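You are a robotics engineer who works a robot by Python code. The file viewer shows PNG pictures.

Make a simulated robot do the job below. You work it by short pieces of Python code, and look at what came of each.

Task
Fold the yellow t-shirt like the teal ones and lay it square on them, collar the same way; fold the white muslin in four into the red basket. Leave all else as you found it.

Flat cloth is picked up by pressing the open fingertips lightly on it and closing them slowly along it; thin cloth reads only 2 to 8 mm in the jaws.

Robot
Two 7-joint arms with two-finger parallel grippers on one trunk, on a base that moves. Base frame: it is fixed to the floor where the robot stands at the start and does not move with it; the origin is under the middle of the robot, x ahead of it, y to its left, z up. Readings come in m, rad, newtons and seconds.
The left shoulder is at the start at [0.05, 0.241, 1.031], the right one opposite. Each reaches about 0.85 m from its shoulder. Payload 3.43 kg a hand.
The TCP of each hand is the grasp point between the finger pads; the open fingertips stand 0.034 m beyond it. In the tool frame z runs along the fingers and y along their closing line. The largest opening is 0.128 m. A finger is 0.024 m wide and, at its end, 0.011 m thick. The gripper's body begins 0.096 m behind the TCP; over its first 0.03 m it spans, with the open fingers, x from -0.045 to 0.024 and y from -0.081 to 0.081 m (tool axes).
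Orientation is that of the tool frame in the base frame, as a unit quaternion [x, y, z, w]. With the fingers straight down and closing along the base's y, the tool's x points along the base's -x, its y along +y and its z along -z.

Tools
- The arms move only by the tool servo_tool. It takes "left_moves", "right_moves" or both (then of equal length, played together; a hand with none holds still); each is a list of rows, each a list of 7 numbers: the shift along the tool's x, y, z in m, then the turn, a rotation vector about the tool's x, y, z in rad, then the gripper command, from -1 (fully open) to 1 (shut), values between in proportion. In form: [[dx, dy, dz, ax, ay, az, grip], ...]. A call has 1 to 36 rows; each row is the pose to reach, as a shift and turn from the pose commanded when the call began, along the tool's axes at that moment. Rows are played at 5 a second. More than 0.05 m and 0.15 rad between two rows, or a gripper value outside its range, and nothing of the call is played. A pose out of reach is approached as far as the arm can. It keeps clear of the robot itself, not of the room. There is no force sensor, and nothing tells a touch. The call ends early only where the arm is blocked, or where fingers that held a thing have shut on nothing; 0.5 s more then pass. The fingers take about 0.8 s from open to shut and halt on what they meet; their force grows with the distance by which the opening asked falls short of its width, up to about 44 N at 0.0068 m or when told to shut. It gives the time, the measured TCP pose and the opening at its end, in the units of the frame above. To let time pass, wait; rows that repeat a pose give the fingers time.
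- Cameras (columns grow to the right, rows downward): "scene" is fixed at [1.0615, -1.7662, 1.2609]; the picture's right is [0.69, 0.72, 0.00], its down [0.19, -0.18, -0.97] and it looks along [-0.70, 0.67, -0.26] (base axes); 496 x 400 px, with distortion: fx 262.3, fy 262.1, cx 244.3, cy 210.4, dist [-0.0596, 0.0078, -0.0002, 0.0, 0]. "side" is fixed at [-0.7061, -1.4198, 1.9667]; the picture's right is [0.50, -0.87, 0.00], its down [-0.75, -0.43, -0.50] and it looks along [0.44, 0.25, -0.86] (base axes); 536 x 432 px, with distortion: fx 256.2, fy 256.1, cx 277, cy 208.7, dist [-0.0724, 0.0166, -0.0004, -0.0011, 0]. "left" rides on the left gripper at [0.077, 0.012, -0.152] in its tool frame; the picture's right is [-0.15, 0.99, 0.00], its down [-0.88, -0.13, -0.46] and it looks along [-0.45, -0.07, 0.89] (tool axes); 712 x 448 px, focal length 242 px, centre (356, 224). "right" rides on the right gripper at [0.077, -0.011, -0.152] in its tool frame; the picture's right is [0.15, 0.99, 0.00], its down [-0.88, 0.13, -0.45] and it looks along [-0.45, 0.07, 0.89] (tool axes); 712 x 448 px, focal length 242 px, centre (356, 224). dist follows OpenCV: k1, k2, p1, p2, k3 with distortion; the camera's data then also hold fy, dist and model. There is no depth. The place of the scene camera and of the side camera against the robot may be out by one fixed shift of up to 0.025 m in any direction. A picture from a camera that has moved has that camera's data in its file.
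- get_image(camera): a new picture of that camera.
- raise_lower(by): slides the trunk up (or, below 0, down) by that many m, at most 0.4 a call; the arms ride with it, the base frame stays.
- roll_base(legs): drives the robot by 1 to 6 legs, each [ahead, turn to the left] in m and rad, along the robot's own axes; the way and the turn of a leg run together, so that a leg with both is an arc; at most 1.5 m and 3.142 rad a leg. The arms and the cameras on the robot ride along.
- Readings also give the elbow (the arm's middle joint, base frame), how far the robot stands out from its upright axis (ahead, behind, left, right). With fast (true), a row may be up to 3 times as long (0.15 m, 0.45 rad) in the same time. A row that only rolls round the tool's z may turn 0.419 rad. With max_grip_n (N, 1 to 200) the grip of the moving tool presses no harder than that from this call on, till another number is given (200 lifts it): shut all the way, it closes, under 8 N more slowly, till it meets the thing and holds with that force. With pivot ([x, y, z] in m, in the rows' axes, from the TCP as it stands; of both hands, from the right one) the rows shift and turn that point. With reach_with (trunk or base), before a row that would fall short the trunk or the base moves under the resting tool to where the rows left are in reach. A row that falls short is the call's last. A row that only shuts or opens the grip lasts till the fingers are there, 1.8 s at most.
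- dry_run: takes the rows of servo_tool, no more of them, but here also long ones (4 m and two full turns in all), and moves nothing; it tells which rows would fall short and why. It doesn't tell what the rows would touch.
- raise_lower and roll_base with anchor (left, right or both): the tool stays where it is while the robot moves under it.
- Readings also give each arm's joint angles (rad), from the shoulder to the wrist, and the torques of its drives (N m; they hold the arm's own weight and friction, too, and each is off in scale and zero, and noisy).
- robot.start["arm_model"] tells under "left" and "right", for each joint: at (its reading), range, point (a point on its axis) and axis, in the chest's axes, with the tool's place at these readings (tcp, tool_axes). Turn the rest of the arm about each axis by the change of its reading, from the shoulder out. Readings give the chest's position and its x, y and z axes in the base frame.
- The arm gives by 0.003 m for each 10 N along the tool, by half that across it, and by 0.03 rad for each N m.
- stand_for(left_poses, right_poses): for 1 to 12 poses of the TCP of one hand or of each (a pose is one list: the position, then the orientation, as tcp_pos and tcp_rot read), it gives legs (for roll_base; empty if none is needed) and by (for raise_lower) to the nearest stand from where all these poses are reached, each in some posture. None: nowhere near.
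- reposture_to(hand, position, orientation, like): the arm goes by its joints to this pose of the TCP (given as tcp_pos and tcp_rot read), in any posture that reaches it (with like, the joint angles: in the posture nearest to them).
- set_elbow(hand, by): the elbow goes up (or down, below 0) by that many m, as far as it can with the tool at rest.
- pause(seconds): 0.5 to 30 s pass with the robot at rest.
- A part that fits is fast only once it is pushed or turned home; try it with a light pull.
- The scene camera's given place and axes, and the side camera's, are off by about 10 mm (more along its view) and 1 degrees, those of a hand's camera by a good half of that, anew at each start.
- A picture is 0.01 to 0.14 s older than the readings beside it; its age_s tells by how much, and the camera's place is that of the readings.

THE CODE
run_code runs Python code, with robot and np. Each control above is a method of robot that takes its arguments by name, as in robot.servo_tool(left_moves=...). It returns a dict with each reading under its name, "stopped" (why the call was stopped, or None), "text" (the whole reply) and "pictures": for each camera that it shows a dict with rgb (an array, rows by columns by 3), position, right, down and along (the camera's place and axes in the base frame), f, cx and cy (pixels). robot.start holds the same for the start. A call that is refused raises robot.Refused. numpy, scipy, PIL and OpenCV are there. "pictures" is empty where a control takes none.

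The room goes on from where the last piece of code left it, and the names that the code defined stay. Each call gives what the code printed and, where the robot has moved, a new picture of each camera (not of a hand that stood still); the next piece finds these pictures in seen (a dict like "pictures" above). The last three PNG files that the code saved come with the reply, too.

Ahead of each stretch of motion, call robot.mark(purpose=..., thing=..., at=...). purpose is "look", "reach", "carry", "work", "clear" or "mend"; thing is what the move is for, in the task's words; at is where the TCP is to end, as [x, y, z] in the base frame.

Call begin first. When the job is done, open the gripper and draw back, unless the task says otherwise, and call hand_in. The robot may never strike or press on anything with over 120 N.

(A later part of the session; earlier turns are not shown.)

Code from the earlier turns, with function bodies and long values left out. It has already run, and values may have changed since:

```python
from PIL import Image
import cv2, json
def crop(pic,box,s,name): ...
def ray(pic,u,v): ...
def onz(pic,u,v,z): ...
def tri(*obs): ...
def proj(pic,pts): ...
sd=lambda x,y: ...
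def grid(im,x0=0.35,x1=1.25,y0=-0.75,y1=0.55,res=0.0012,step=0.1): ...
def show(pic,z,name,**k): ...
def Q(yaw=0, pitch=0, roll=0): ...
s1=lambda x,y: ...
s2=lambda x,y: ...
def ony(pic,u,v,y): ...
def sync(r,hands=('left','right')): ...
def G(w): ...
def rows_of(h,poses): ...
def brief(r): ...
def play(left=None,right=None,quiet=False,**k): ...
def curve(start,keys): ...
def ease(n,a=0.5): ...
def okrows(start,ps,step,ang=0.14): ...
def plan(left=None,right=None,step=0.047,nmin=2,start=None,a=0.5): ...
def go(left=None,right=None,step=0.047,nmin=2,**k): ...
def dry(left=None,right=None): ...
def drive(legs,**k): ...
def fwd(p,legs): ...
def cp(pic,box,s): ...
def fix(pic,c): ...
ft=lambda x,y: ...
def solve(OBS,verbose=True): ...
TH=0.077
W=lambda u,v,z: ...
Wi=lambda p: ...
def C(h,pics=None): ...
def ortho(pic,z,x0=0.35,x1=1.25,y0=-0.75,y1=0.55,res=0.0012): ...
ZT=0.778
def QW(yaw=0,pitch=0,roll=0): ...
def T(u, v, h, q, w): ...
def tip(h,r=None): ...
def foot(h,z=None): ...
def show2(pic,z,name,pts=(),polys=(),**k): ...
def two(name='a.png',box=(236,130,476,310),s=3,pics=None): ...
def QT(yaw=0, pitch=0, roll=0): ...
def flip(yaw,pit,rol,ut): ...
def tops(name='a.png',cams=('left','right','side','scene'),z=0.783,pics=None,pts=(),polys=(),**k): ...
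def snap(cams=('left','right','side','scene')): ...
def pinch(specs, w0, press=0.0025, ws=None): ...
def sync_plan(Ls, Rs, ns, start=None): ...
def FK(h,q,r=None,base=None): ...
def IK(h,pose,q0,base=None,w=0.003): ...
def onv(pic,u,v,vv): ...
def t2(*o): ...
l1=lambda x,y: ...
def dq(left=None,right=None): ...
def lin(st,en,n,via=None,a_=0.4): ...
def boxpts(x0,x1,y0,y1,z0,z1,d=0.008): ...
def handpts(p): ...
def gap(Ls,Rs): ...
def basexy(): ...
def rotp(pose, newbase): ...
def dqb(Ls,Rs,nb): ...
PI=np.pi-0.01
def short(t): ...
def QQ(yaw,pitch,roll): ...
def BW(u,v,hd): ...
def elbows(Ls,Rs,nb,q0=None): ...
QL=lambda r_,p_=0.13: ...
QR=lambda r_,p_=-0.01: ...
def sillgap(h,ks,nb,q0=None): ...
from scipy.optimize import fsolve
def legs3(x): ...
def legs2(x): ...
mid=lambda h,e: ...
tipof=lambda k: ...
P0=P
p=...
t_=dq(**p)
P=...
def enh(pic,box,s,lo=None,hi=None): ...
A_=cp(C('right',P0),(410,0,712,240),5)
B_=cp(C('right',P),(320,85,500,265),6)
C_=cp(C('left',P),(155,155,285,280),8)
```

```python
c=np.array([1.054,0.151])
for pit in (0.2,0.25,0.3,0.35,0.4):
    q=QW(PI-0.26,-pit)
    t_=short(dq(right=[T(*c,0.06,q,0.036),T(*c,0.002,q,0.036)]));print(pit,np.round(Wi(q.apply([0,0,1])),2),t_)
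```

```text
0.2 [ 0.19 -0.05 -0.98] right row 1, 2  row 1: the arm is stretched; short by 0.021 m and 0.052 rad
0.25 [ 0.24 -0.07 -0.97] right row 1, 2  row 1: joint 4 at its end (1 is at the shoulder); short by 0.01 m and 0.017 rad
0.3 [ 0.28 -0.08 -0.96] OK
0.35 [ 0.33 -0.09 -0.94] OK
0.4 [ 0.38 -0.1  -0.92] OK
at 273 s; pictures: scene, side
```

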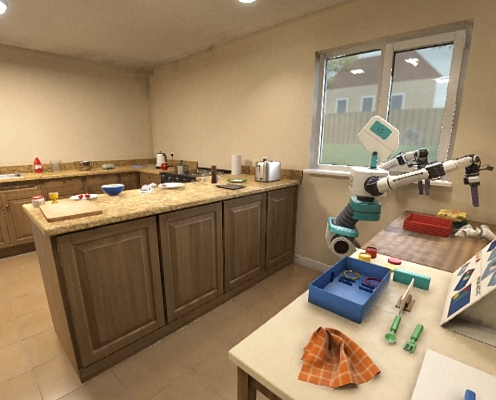

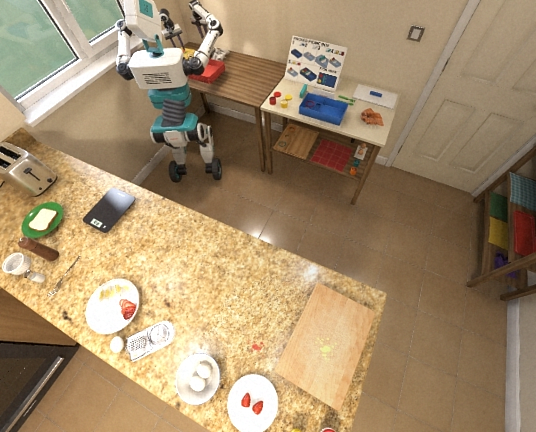

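```python
c=np.array([1.056,0.1505]);qm=QW(PI-0.26,-0.32)
robot.mark(purpose='reach',thing='white muslin',at=list(map(float,W(*c,ZT+0.036))))
Rr=plan(right=[T(c[0]-0.012,c[1]-0.003,0.07,qm,0.036),T(*c,0.02,qm,0.036)])['right']+[T(*c,0.009,qm,0.036),T(*c,0.003,qm,0.036)]
t_=dq(right=Rr);print(len(Rr),t_)
if 'every row' in t_:
    r=play(right=Rr);print(tip('right'))
    P=snap()
    crop(P['right'],(276,120,476,280),5,'a.png')
```

```text
8 every row is in reach
t 275.0 stopped None
  left [0.68   0.193  1.0017] err [-0.0004  0.0001  0.0004] w 0.0405 elbow [0.46, 0.427, 1.179] q [2.065, 0.105, -1.449, 1.593, -1.246, 1.627, -1.182]
  right [1.0307 0.2332 0.8175] err [-0.0001 -0.0001  0.0042] w 0.0378 elbow [0.755, 0.027, 1.048] q [1.646, 0.063, -1.855, 0.412, 1.567, -1.386, -2.026]
  base [0.323, 0.0412, 0.555] chest [0.3205, 0.0408, 1.0303]
[1.056  0.1503 0.0073]
at 275 s; pictures: scene, right, side, a.png
```

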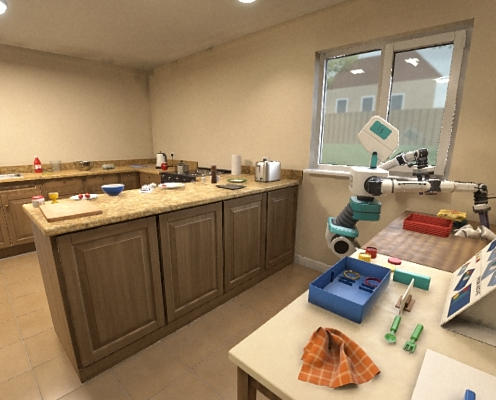

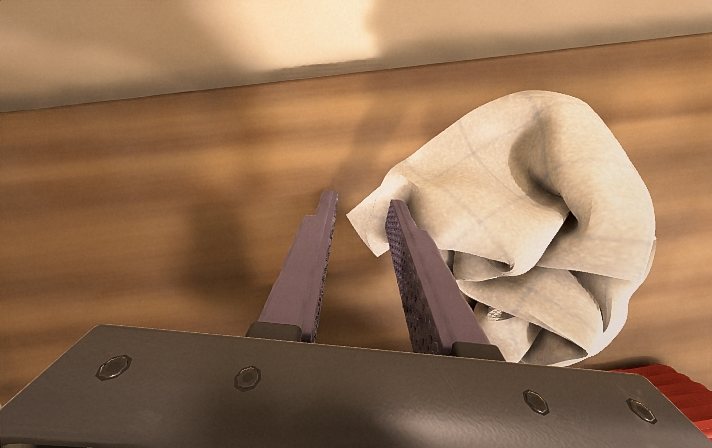

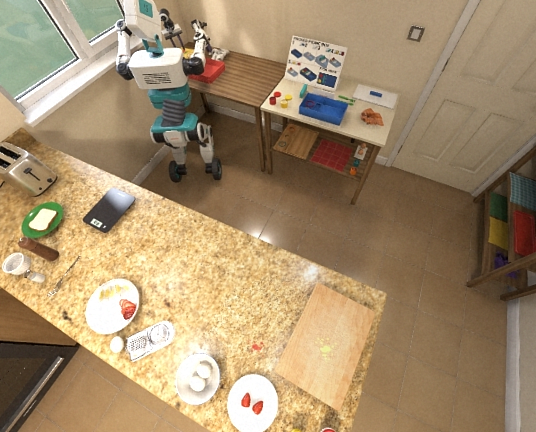

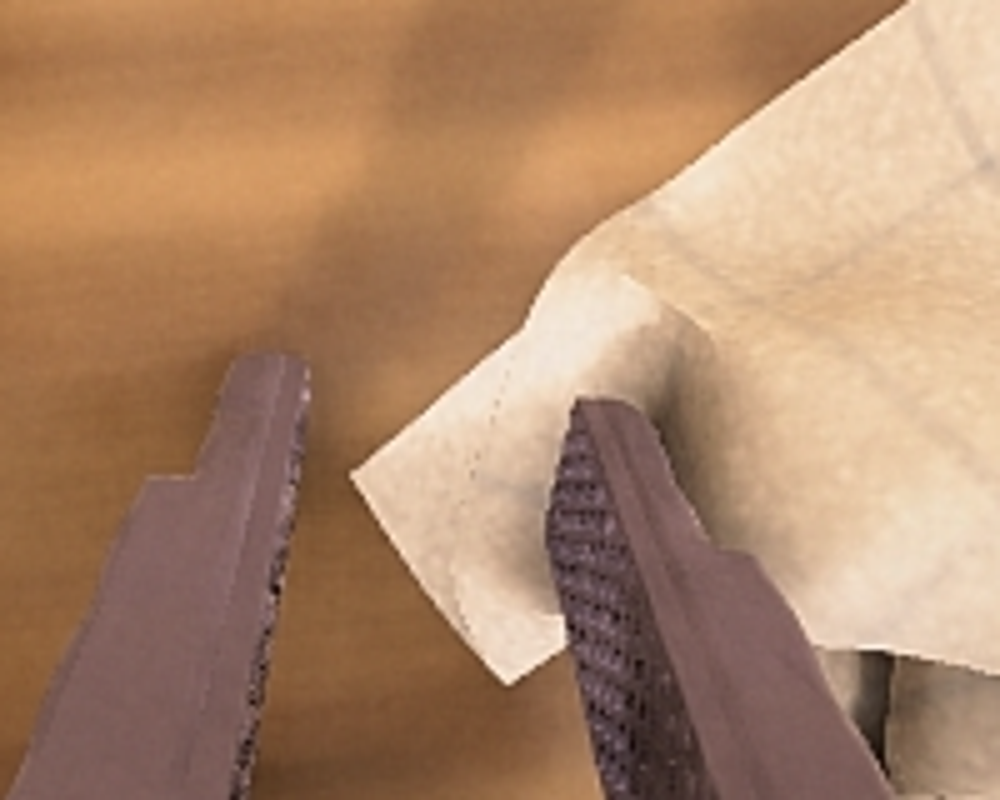

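```python
Rr=[T(*c,0.0035,qm,w) for w in (0.025,0.013,0)]
r=play(right=Rr)
P=snap();crop(P['right'],(276,120,476,280),5,'a.png')
```

```text
t 281.6 stopped None
  left [0.6801 0.1929 1.0017] err [-0.0003 -0.      0.0004] w 0.0405 elbow [0.46, 0.427, 1.179] q [2.065, 0.105, -1.449, 1.592, -1.246, 1.627, -1.183]
  right [1.0316 0.2332 0.8178] err [ 0.0008 -0.0001  0.004 ] w 0.0038 elbow [0.754, 0.027, 1.048] q [1.646, 0.063, -1.854, 0.408, 1.566, -1.384, -2.025]
  base [0.323, 0.0412, 0.555] chest [0.3207, 0.0407, 1.0301]
at 282 s; pictures: scene, right, side, a.png
```

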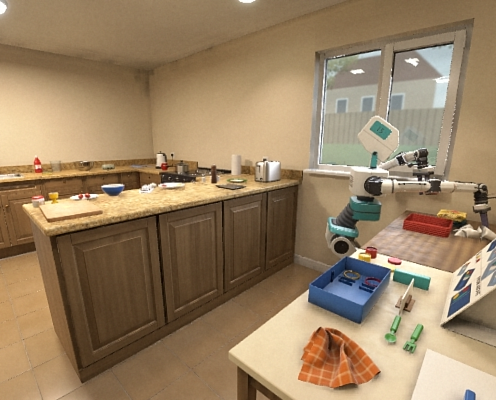

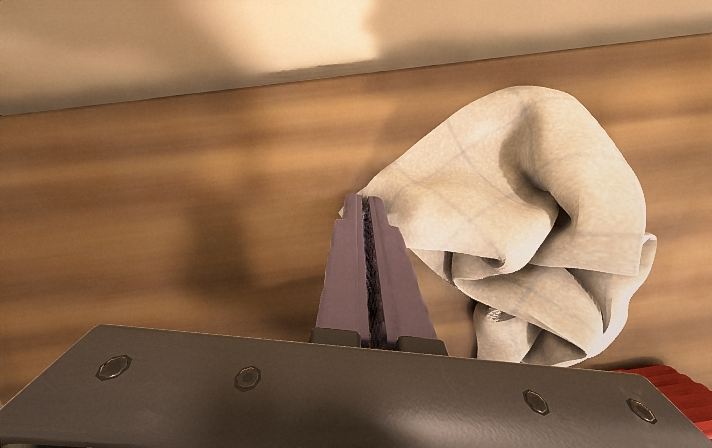

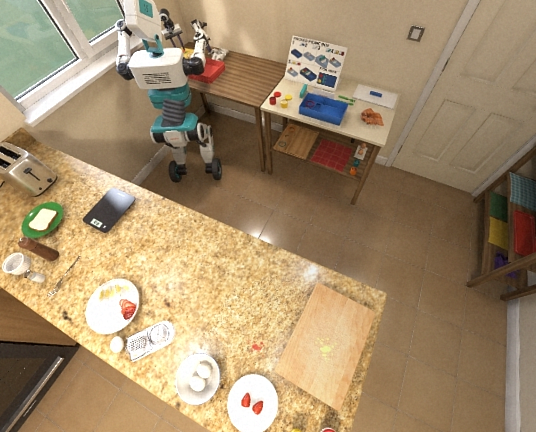

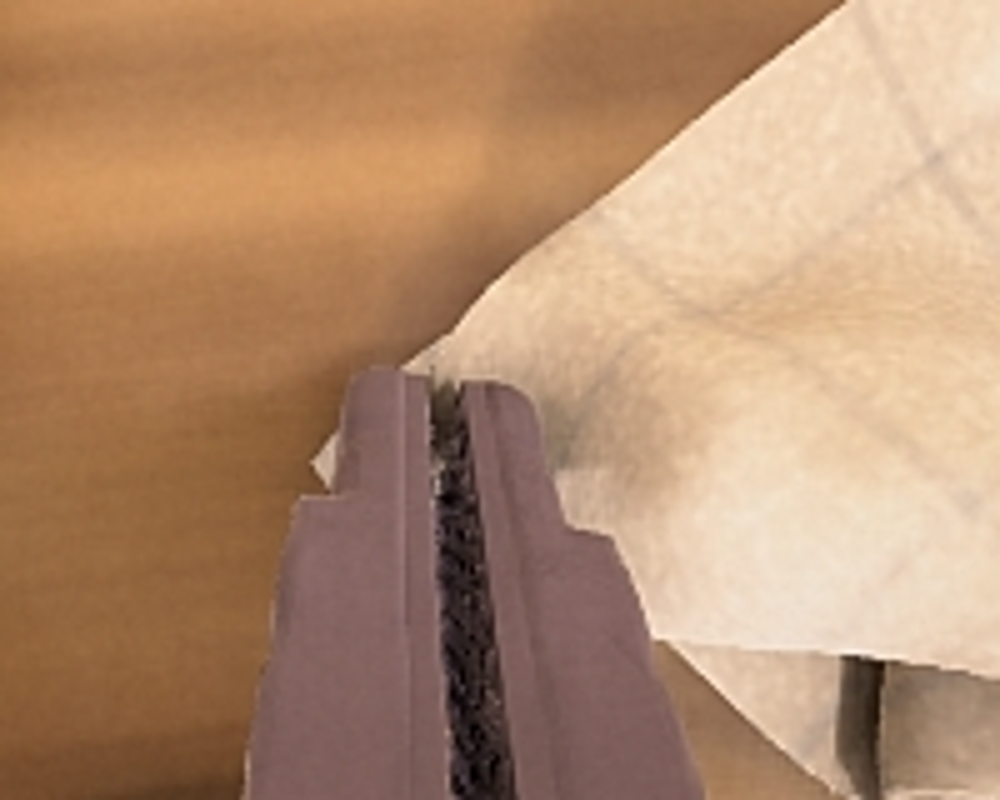

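```python
robot.mark(purpose='carry',thing='white muslin',at=list(map(float,W(1.02,0.08,ZT+0.17))))
Rr=plan(right=[T(1.05,0.146,0.04,qm,0),T(1.025,0.10,0.135,QW(PI-0.26,-0.36),0)])['right']
t_=dq(right=Rr);print(len(Rr),t_)
if 'every row' in t_:
    r=play(right=Rr)
    P=snap()
    crop(P['right'],(236,80,556,320),4,'a.png');crop(P['left'],(130,130,330,330),5,'b.png');crop(P['scene'],(426,160,496,250),9,'c.png')
```

```text
4 every row is in reach
STOPPED t: 282.8
left_tcp_pos: [0.6806, 0.1933, 1.0015]
left_tcp_rot: [-0.468, 0.878, -0.037, 0.09]
left_gripper_width: 0.0405
left_joint angles: [2.065, 0.105, -1.447, 1.592, -1.244, 1.628, -1.183]
left_joint torques: [11.94, 1.96, 5.39, -2.85, -0.21, -0.19, 0.01]
left_elbow: [0.459, 0.427, 1.179]
right_tcp_pos: [1.0028, 0.1813, 0.9444]
right_tcp_rot: [0.98, -0.094, 0.177, 0.018]
right_gripper_width: 0.0
right_joint angles: [1.967, 0.342, -1.911, 0.946, 1.642, -1.538, -1.845]
right_joint torques: [17.15, -0.88, 5.46, -2.02, -0.37, -0.1, -0.05]
right_elbow: [0.773, -0.063, 1.139]
right joints allow a turn about the tool's z of: [4.887, -1.047]
trunk travel left (down, up): [-0.201, 0.2]
robot x, y, heading: [0.323, 0.0412, 0.555]
stands out: [0.69, 0.28, 0.31, 0.4]
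chest position: [0.3212, 0.0411, 1.0297]
chest axes: [[0.8476, 0.5306, -0.0002], [-0.5306, 0.8476, -0.0002], [0.0001, 0.0003, 1.0]]
stopped in row 4 (right hand): the held thing left the tool; the commanded pose is now the measured one
t 282.8 stopped stopped in row 4 (right hand): the held thing left the tool; the commanded pose is now the measured one
  left [0.6806 0.1933 1.0015] err [0.0002 0.0004 0.0002] w 0.0405 elbow [0.459, 0.427, 1.179] q [2.065, 0.105, -1.447, 1.592, -1.244, 1.628, -1.183]
  right [1.0028 0.1813 0.9444] err [ 0.0003  0.0005 -0.0004] w 0.0 elbow [0.773, -0.063, 1.139] q [1.967, 0.342, -1.911, 0.946, 1.642, -1.538, -1.845]
  base [0.323, 0.0412, 0.555] chest [0.3212, 0.0411, 1.0297]
Traceback (most recent call last):
  File "code129", line 5, in <module>
    r=play(right=Rr)
  File "code7", line 35, in play
    print('STOPPED',r['text']); brief(r); sync(r,[h for h,l in (('left',left),('right',right)) if l]); raise RuntimeError('stopped')
                                                                                                       ^^^^^^^^^^^^^^^^^^^^^^^^^^^^^
RuntimeError: stopped
at 283 s; pictures: scene, right, side
```

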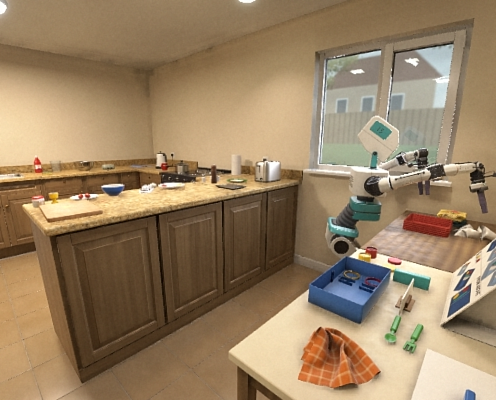

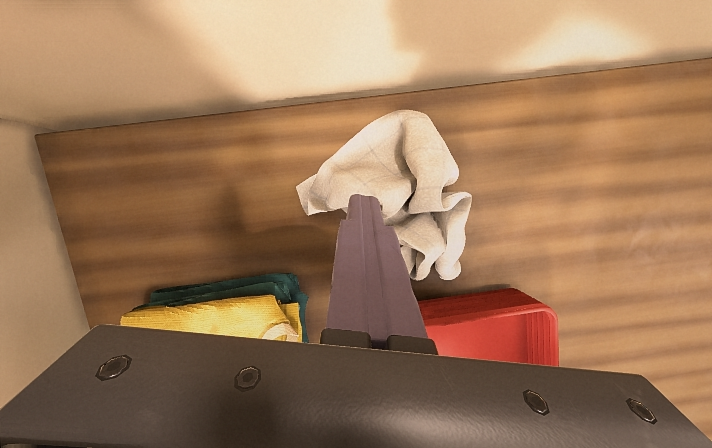

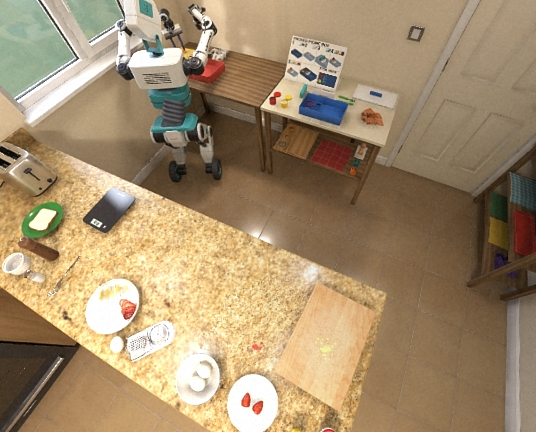

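```python
P1=P;P=snap()
Image.fromarray(enh(P['right'],(285,140,385,240),10,60,255)).save('a.png')
tops('b.png',cams=('right','left'),pics=P,z=ZT+0.004,x0=0.97,x1=1.12,y0=0.05,y1=0.2,res=0.00025)
Image.fromarray(enh(P['left'],(195,205,285,280),10,40,255)).save('c.png')
```

```text
at 283 s; pictures: a.png, b.png, c.png
```

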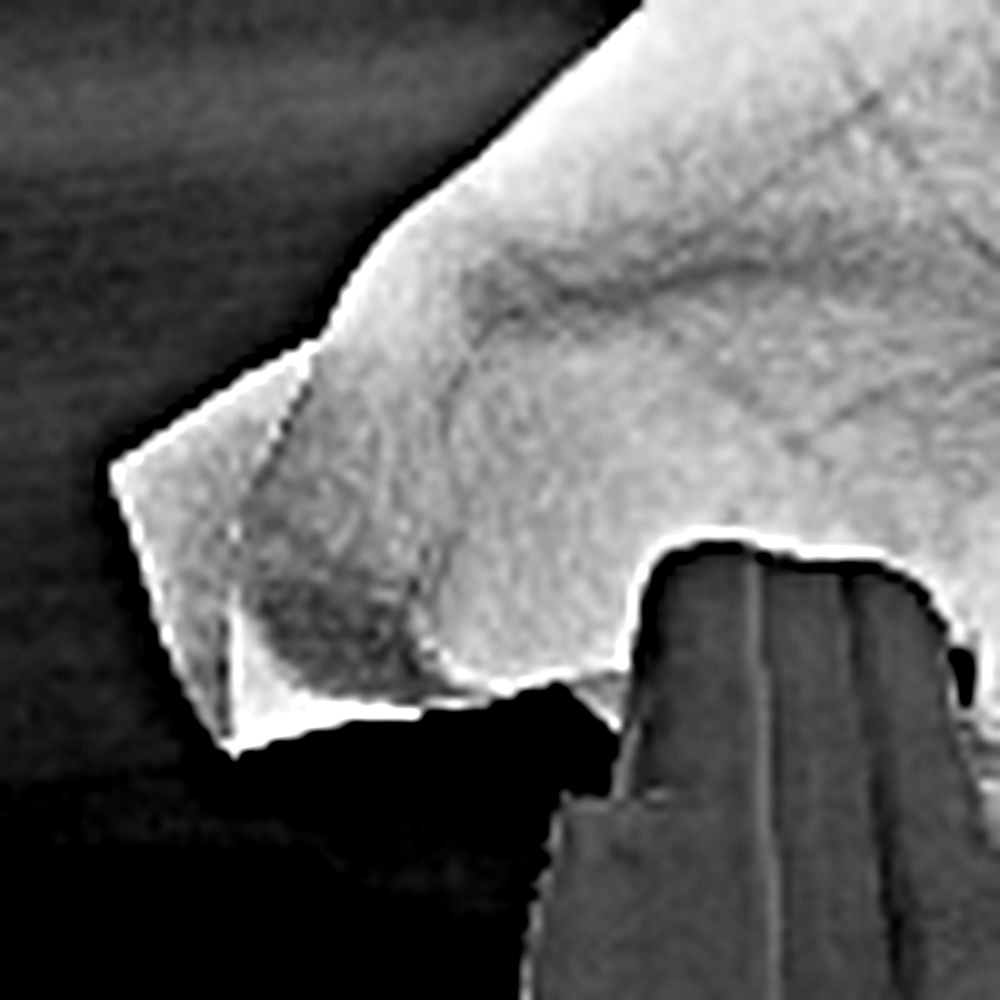

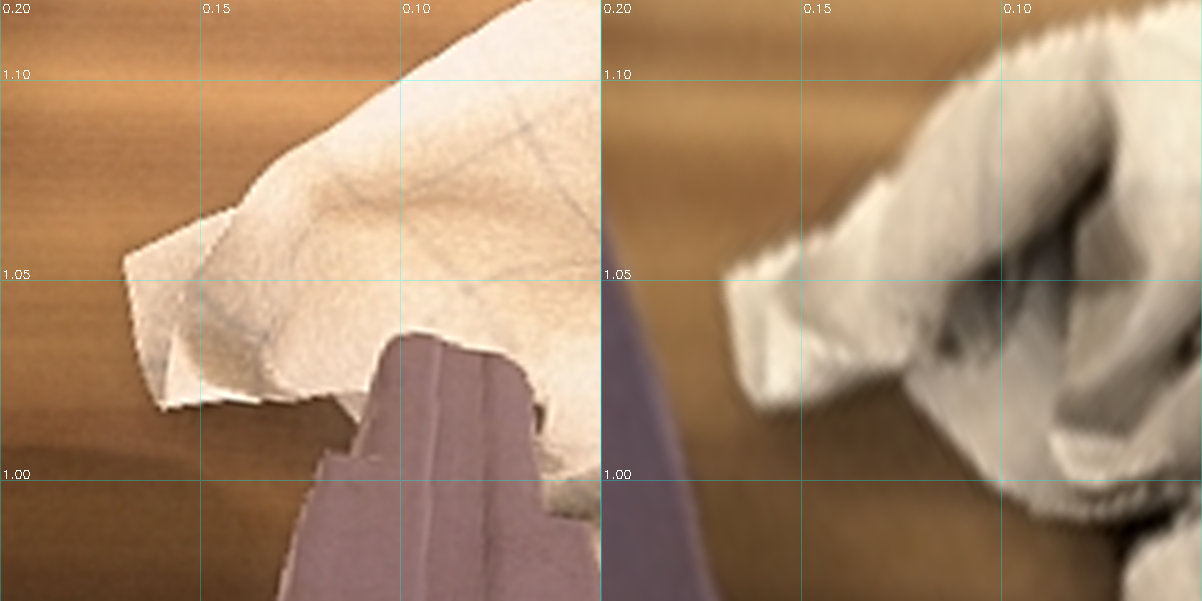

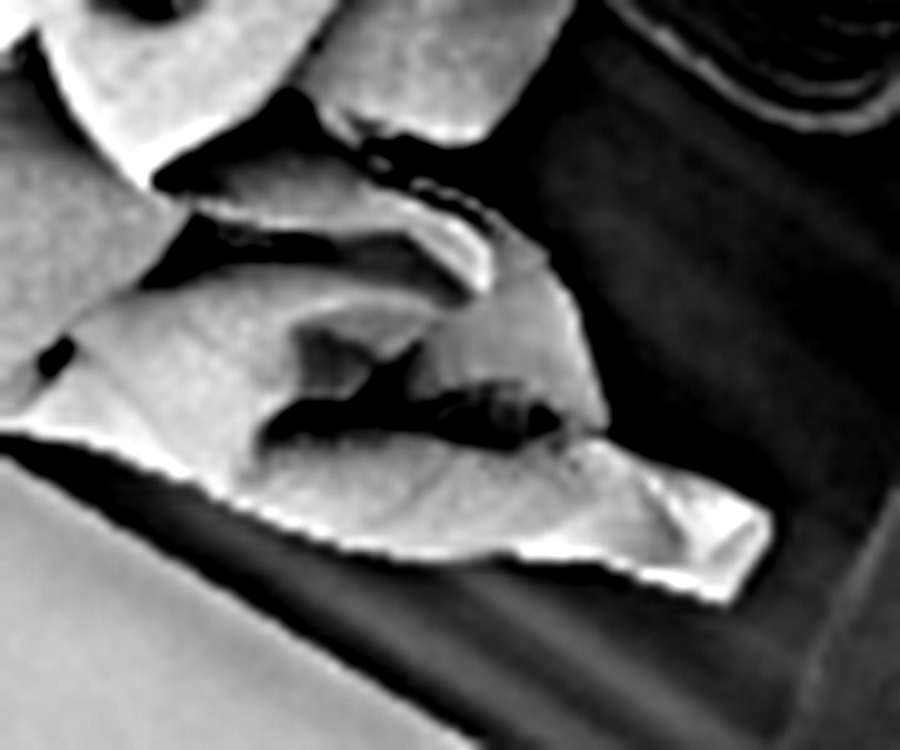

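```python
c=np.array([1.036,0.1445])
for pit in (0.2,0.25,0.3):
    qm=QQ(PI+0.1,-pit,-0.06)
    t_=short(dq(right=[T(*c,0.06,qm,0.046),T(*c,0.002,qm,0.046)]));print(pit,t_)
    if t_=='OK': break
hh=0.012*np.sin(pit)+0.0012
robot.mark(purpose='mend',thing='white muslin',at=list(map(float,W(*c,ZT+0.036))))
Rr=sync_plan(None,[T(c[0]-0.002,c[1]-0.008,0.07,qm,0.046),T(*c,0.02,qm,0.046)],[2,2])['right']+[T(*c,0.009,qm,0.046),T(*c,hh,qm,0.046)]
t_=dq(right=Rr);print(len(Rr),t_)
if 'every row' in t_:
    r=play(right=Rr);print(tip('right'),hh)
    P=snap();crop(P['right'],(276,120,476,280),5,'a.png')
```

```text
0.2 OK
Traceback (most recent call last):
  File "code131", line 8, in <module>
    Rr=sync_plan(None,[T(c[0]-0.002,c[1]-0.008,0.07,qm,0.046),T(*c,0.02,qm,0.046)],[2,2])['right']+[T(*c,0.009,qm,0.046),T(*c,hh,qm,0.046)]
       ~~~~~~~~~^^^^^^^^^^^^^^^^^^^^^^^^^^^^^^^^^^^^^^^^^^^^^^^^^^^^^^^^^^^^^^^^^^^^^^^^^
  File "code33", line 13, in sync_plan
    assert okrows(st[h],out[h],0.0495,0.149),h
           ~~~~~~^^^^^^^^^^^^^^^^^^^^^^^^^^^
AssertionError: right
at 283 s; pictures: scene, side
```

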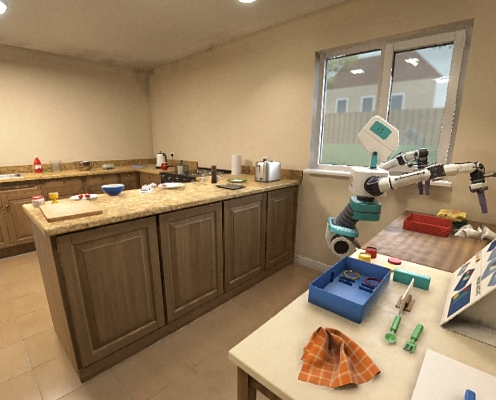

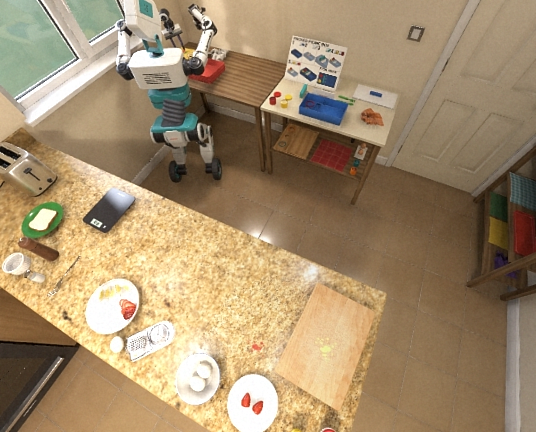

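```python
pit=0.22;qm=QQ(PI+0.1,-pit,-0.06);hh=0.012*np.sin(pit)+0.0012
Rr=sync_plan(None,[T(c[0]-0.002,c[1]-0.008,0.065,qm,0.046),T(*c,0.02,qm,0.046)],[4,2])['right']+[T(*c,0.009,qm,0.046),T(*c,hh,qm,0.046)]
t_=dq(right=Rr);print(len(Rr),t_)
if 'every row' in t_:
    r=play(right=Rr);print(tip('right'),hh)
    P=snap();crop(P['right'],(276,120,476,280),5,'a.png')
```

```text
8 every row is in reach
t 284.7 stopped None
  left [0.6801 0.1929 1.0018] err [-0.0003 -0.      0.0005] w 0.0405 elbow [0.459, 0.427, 1.179] q [2.065, 0.105, -1.447, 1.592, -1.244, 1.627, -1.183]
  right [1.0139 0.2247 0.8173] err [-0.0004  0.0002  0.0023] w 0.0462 elbow [0.77, -0.002, 1.055] q [1.67, 0.168, -1.826, 0.567, 1.632, -1.412, -2.356]
  base [0.323, 0.0412, 0.555] chest [0.3207, 0.0407, 1.0298]
[1.0356 0.1448 0.0061] 0.003818755476970432
at 285 s; pictures: scene, right, side, a.png
```

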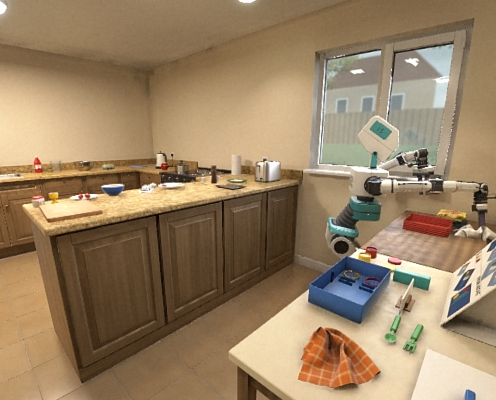

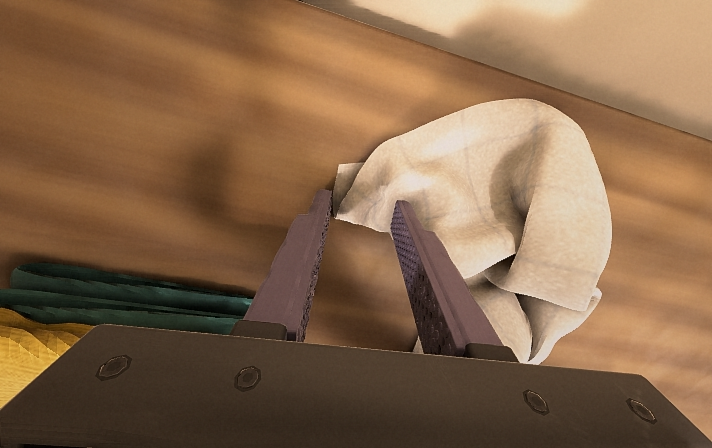

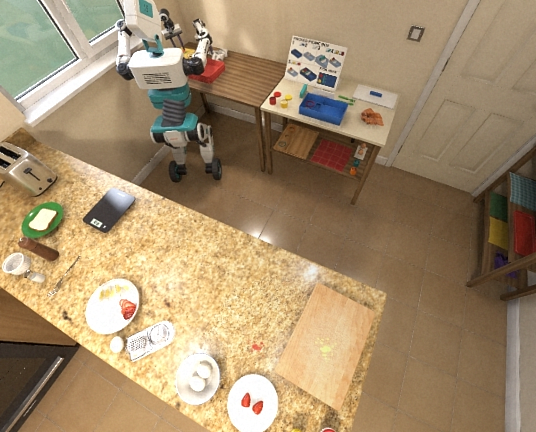

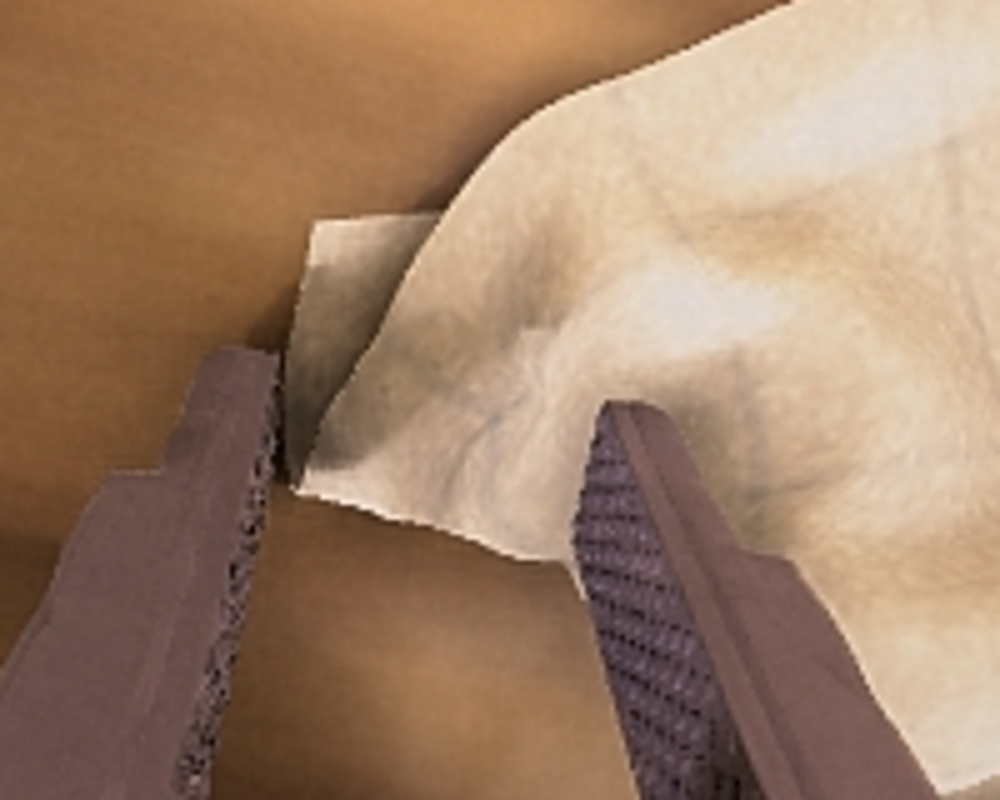

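```python
Rr=[T(*c,hh-0.0005,QQ(PI+0.1,-pit,rl),w) for w,rl in ((0.034,-0.08),(0.022,-0.11),(0.012,-0.13),(0,-0.13))]
r=play(right=Rr)
P=snap();crop(P['right'],(276,120,476,280),5,'a.png')
if r['right_gripper_width']>0.002:
    robot.mark(purpose='carry',thing='white muslin',at=list(map(float,W(1.02,0.08,ZT+0.17))))
    Rr=plan(right=[T(1.035,0.14,0.035,QQ(PI+0.1,-pit,-0.1),0),T(1.02,0.10,0.135,QQ(PI+0.05,-0.3,0),0)],nmin=5)['right']
    r=play(right=Rr)
    P=snap()
    crop(P['right'],(236,80,556,320),4,'b.png');crop(P['left'],(130,130,330,330),5,'c.png')
```

```text
t 286.1 stopped None
  left [0.6802 0.1929 1.0017] err [-0.0002 -0.      0.0004] w 0.0405 elbow [0.46, 0.427, 1.179] q [2.065, 0.105, -1.447, 1.592, -1.244, 1.627, -1.183]
  right [1.014  0.2265 0.8168] err [-0.0002 -0.0003  0.0025] w 0.0021 elbow [0.754, 0.028, 1.048] q [1.648, 0.059, -1.841, 0.391, 1.614, -1.463, -2.429]
  base [0.323, 0.0411, 0.555] chest [0.3207, 0.0407, 1.0297]
t 287.6 stopped None
  left [0.6806 0.1933 1.0013] err [ 0.0002  0.0004 -0.    ] w 0.0405 elbow [0.46, 0.427, 1.18] q [2.063, 0.105, -1.449, 1.593, -1.246, 1.627, -1.182]
  right [0.9998 0.1767 0.9455] err [ 0.0005 -0.0003  0.    ] w 0.0021 elbow [0.78, -0.089, 1.135] q [1.96, 0.431, -1.85, 1.005, 1.679, -1.503, -2.162]
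  base [0.323, 0.0412, 0.555] chest [0.3212, 0.041, 1.0305]
at 288 s; pictures: scene, right, side, a.png, b.png, c.png
```

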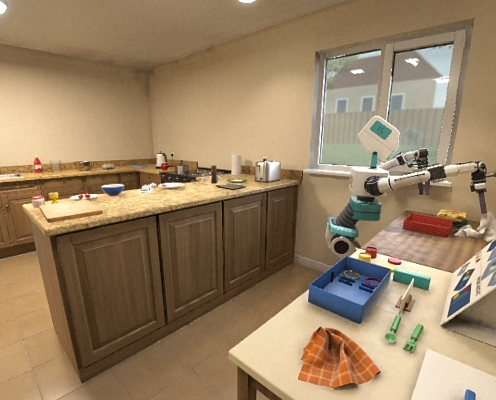

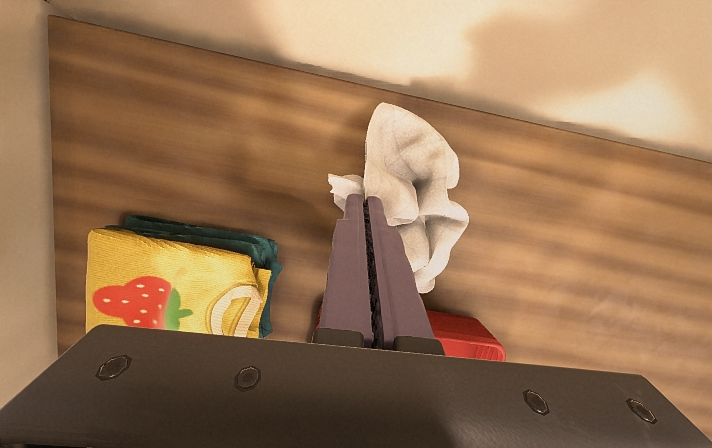

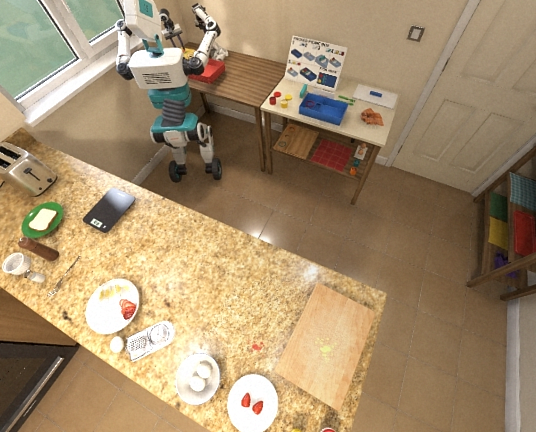

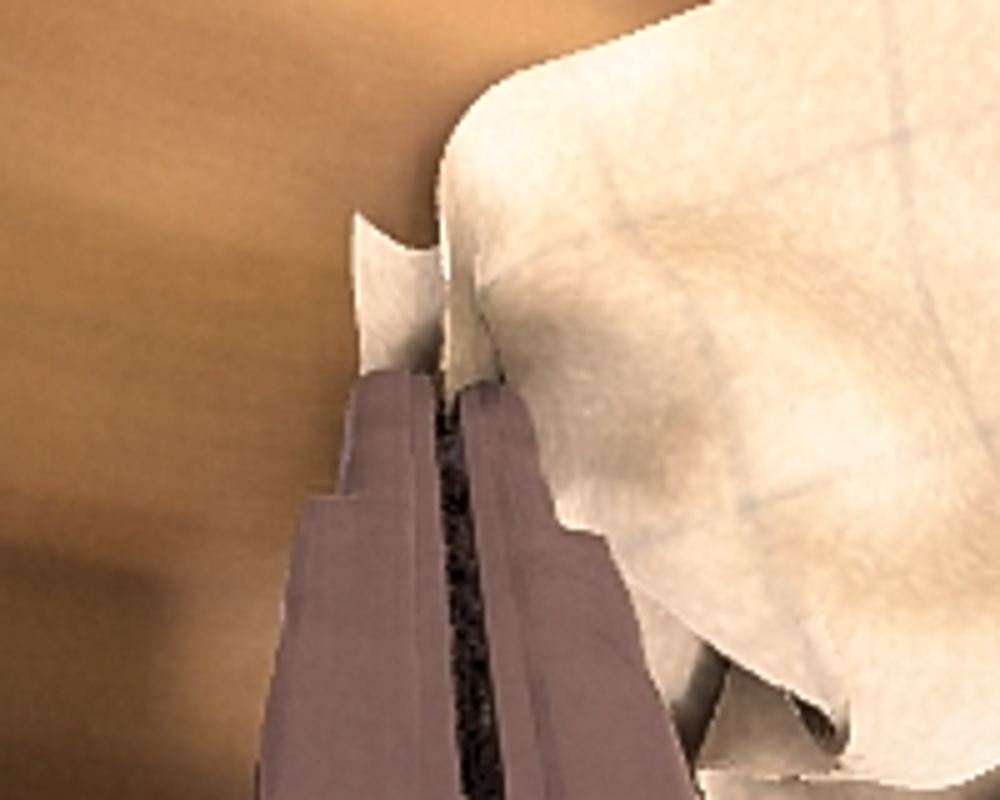

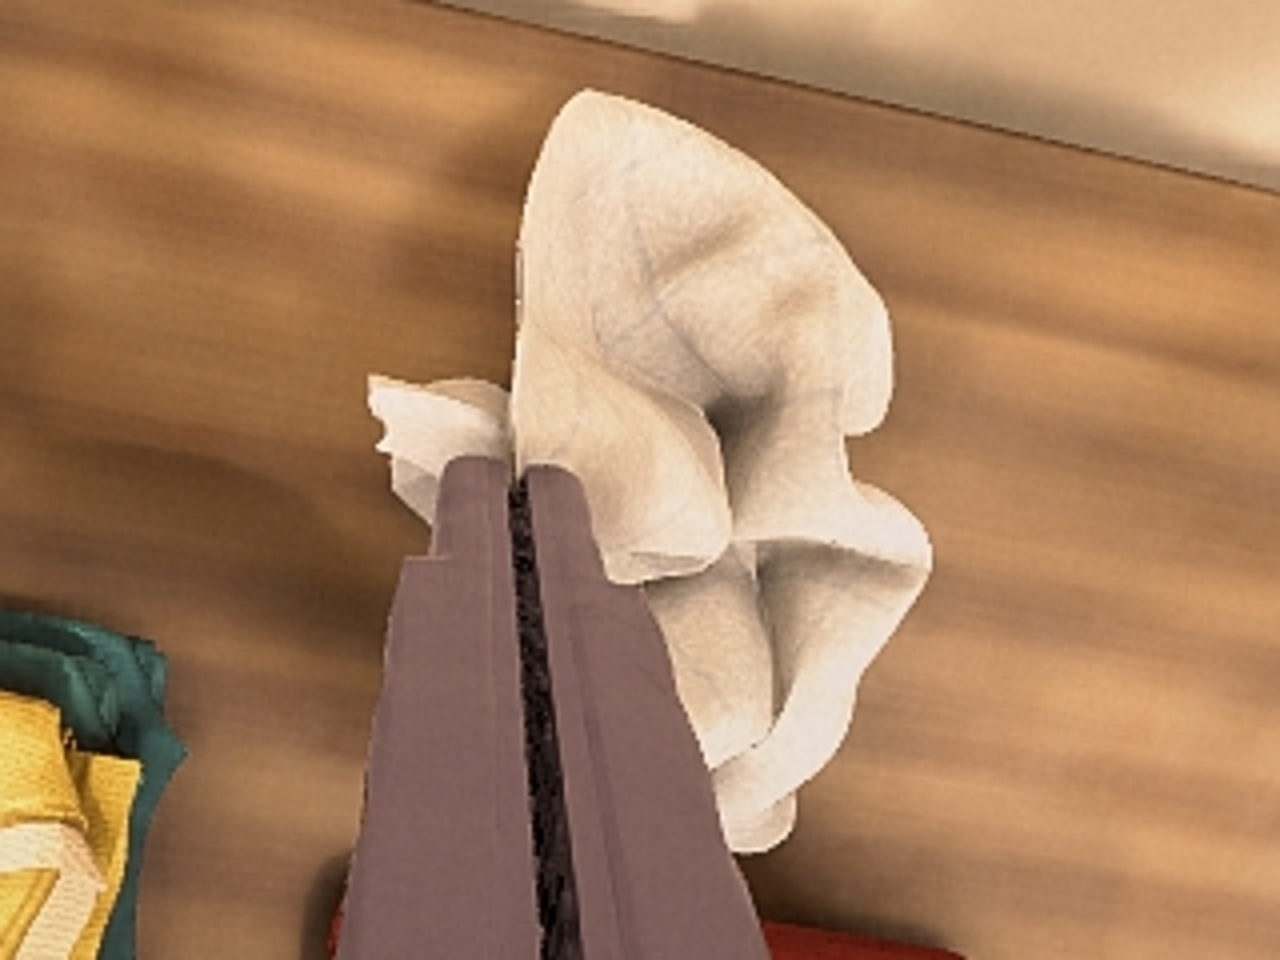

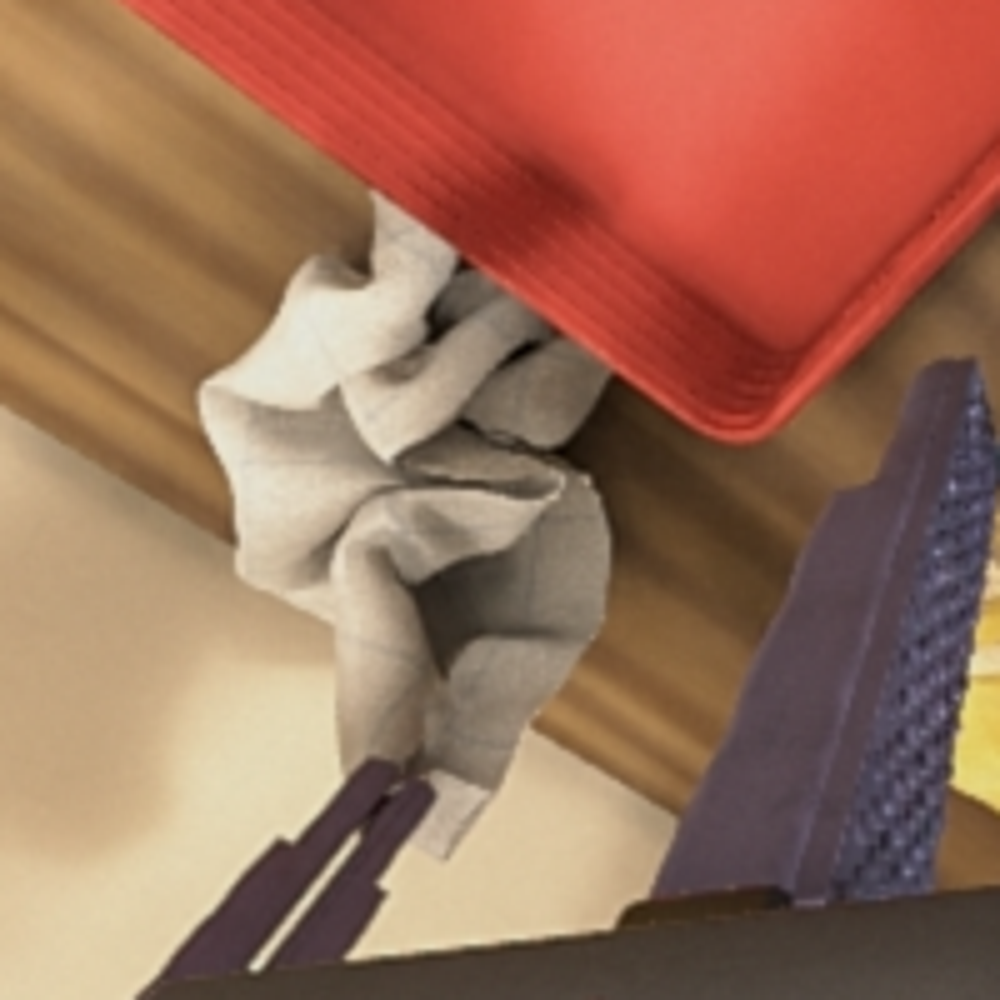

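```python
robot.mark(purpose='carry',thing='white muslin',at=list(map(float,W(0.95,0.02,ZT+0.56))))
Rk=[T(1.015,0.065,0.27,QQ(PI+0.1,-0.6,0),0),T(1.0,0.045,0.42,QQ(PI+0.25,-1.0,0),0),T(0.985,0.03,0.55,QQ(PI+0.4,-1.3,0),0)]
p=plan(right=Rk,step=0.04)
t_=dq(**p);print(len(p['right']),t_)
if 'every row' in t_:
    r=play(**p)
    P=snap()
    crop(P['right'],(206,80,526,360),4,'a.png');crop(P['scene'],(416,70,496,250),6,'c.png');crop(P['side'],(150,0,270,100),8,'b.png')
```

```text
13 every row is in reach
t 290.8 stopped None
  left [0.6806 0.1931 1.0014] err [0.0002 0.0002 0.0001] w 0.0405 elbow [0.46, 0.4271, 1.179] q [2.065, 0.105, -1.449, 1.592, -1.246, 1.627, -1.183]
  right [0.9501 0.0898 1.3375] err [-0.0004 -0.0011  0.0004] w 0.0021 elbow [0.71, -0.249, 1.22] q [2.564, 0.812, -1.679, 1.531, 1.299, -1.302, -2.327]
  base [0.323, 0.0412, 0.555] chest [0.3211, 0.0409, 1.0302]
at 291 s; pictures: scene, right, side, a.png, c.png, b.png
```

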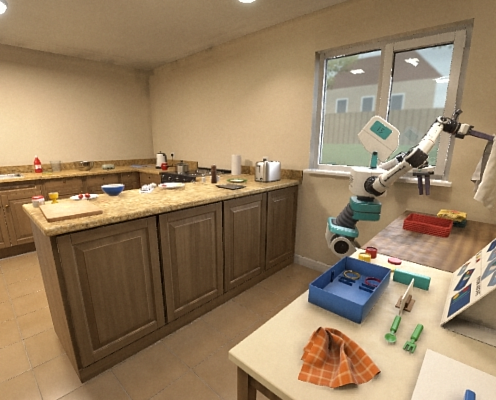

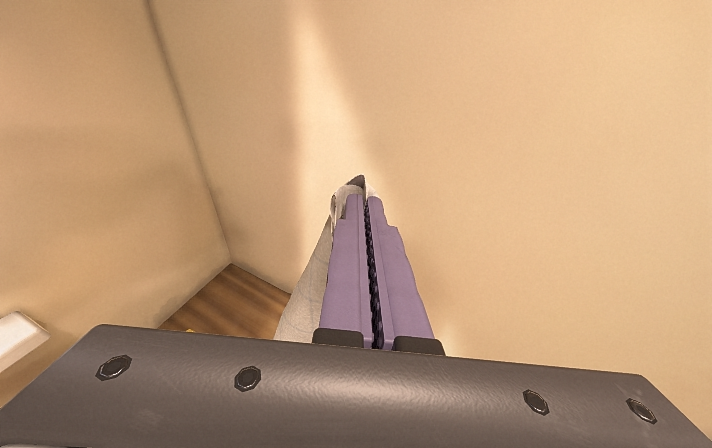

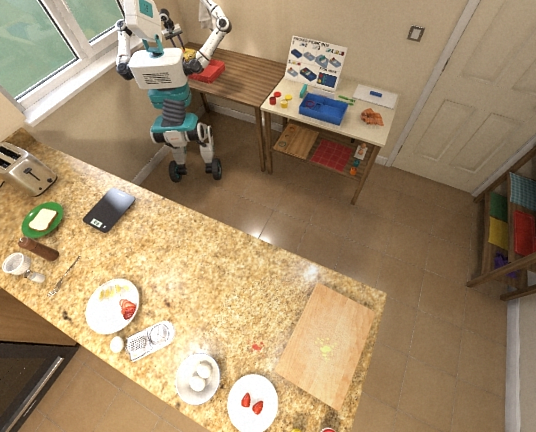

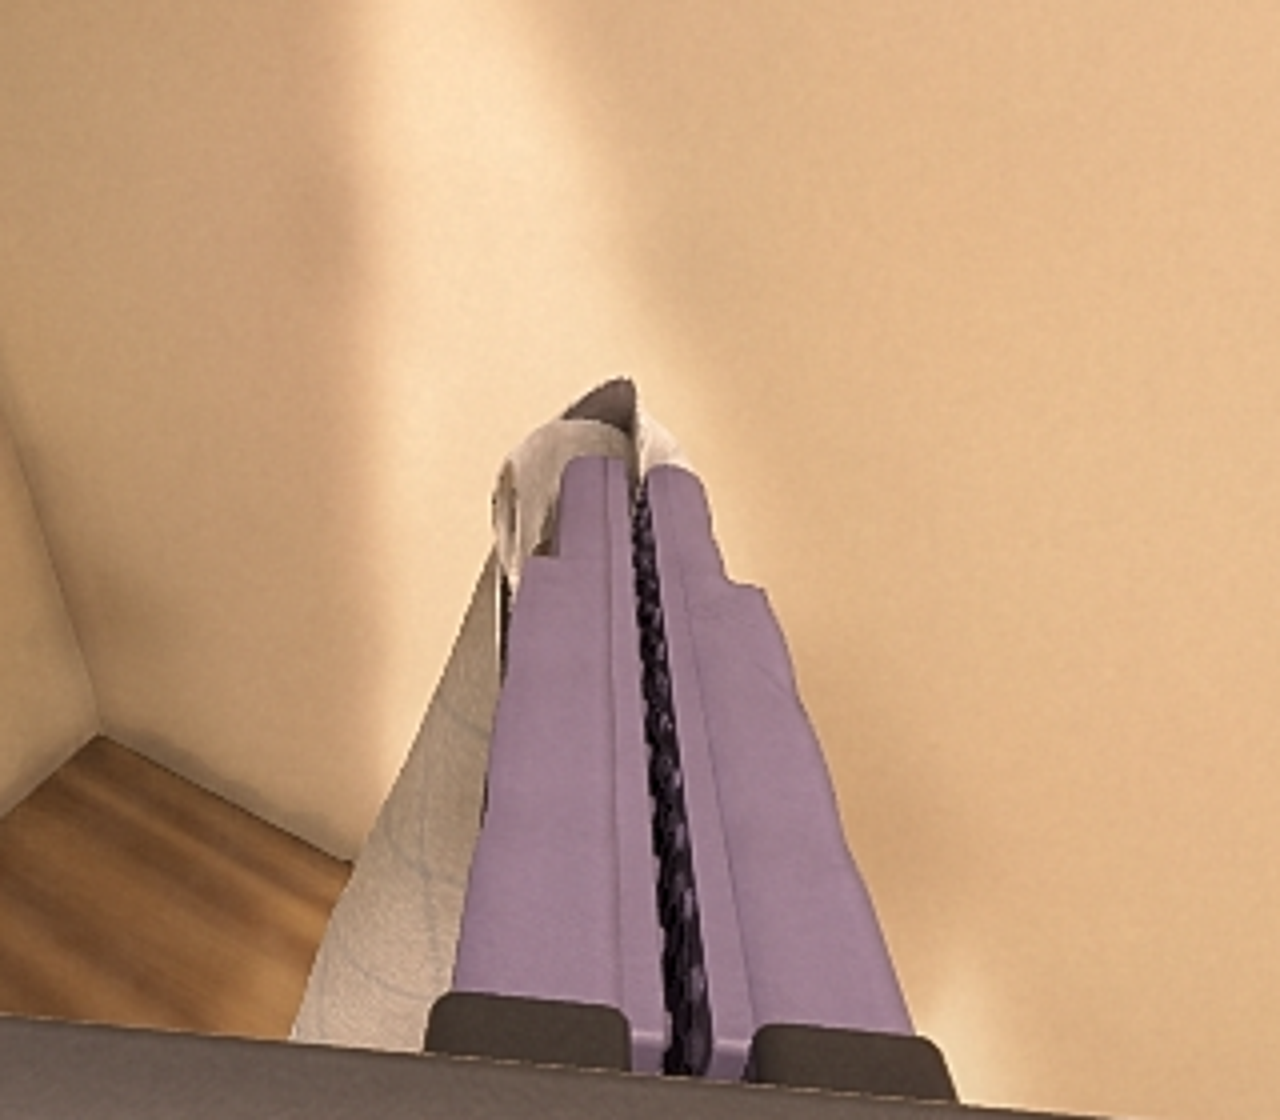

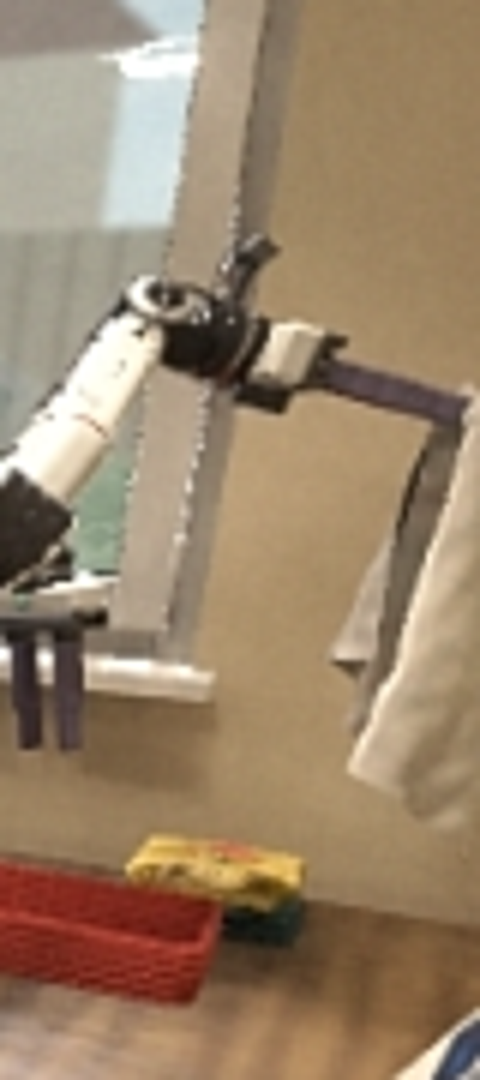

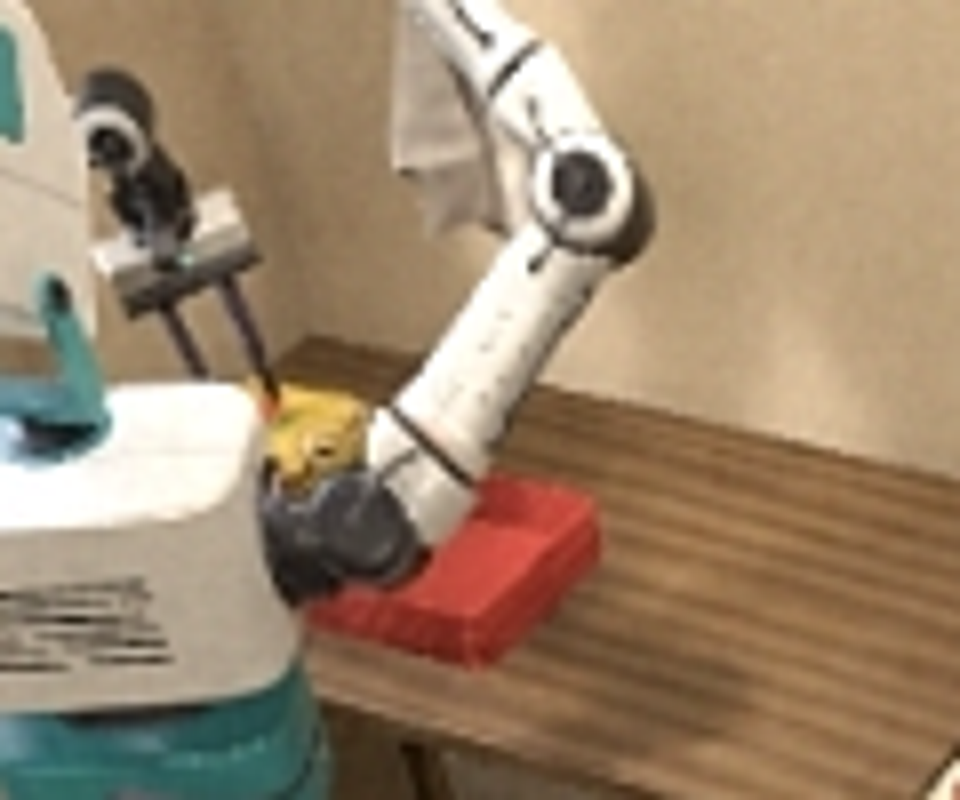

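```python
b0=basexy();nb=BW(0.335,-0.335,0.0)
def legsB(x): return [[x[0],0.7],[0,x[1]],[x[2],nb[2]-b0[2]-0.7-x[1]]]
x=fsolve(lambda y:(fwd(b0,legsB([-0.42,*y]))-nb)[:2],[-1.5,0.3]);legs=legsB([-0.42,*x]);print(np.round(legs,3))
robot.mark(purpose='carry',thing='white muslin',at=list(map(float,W(0.82,-0.40,ZT+0.48))))
r=drive(legs[:2])
b1=basexy();print(Wi([b1[0],b1[1],0]),b1[2]-TH,tip('left'),tip('right'))
P=snap();crop(P['scene'],(330,80,496,270),6,'a.png');crop(P['side'],(170,0,320,130),7,'b.png')
```

```text
[[-0.42   0.7  ]
 [ 0.    -1.509]
 [ 0.293  0.331]]
t 297.6 stopped None
  left [ 0.4345 -0.4256  1.0017] err [0. 0. 0.] w 0.0405 elbow [0.442, -0.104, 1.179] q [2.065, 0.103, -1.447, 1.59, -1.246, 1.628, -1.183]
  right [ 0.5539 -0.6878  1.3371] err [0. 0. 0.] w 0.0019 elbow [0.145, -0.76, 1.22] q [2.56, 0.81, -1.676, 1.532, 1.293, -1.304, -2.325]
  base [0.072, -0.2761, -0.221] chest [0.0719, -0.2803, 1.0302]
[ 0.0505 -0.2808  0.    ] -0.298 [ 0.4053 -0.4623  0.1904] [ 0.5296 -0.7409  0.55  ]
at 298 s; pictures: scene, right, left, side, a.png, b.png
```

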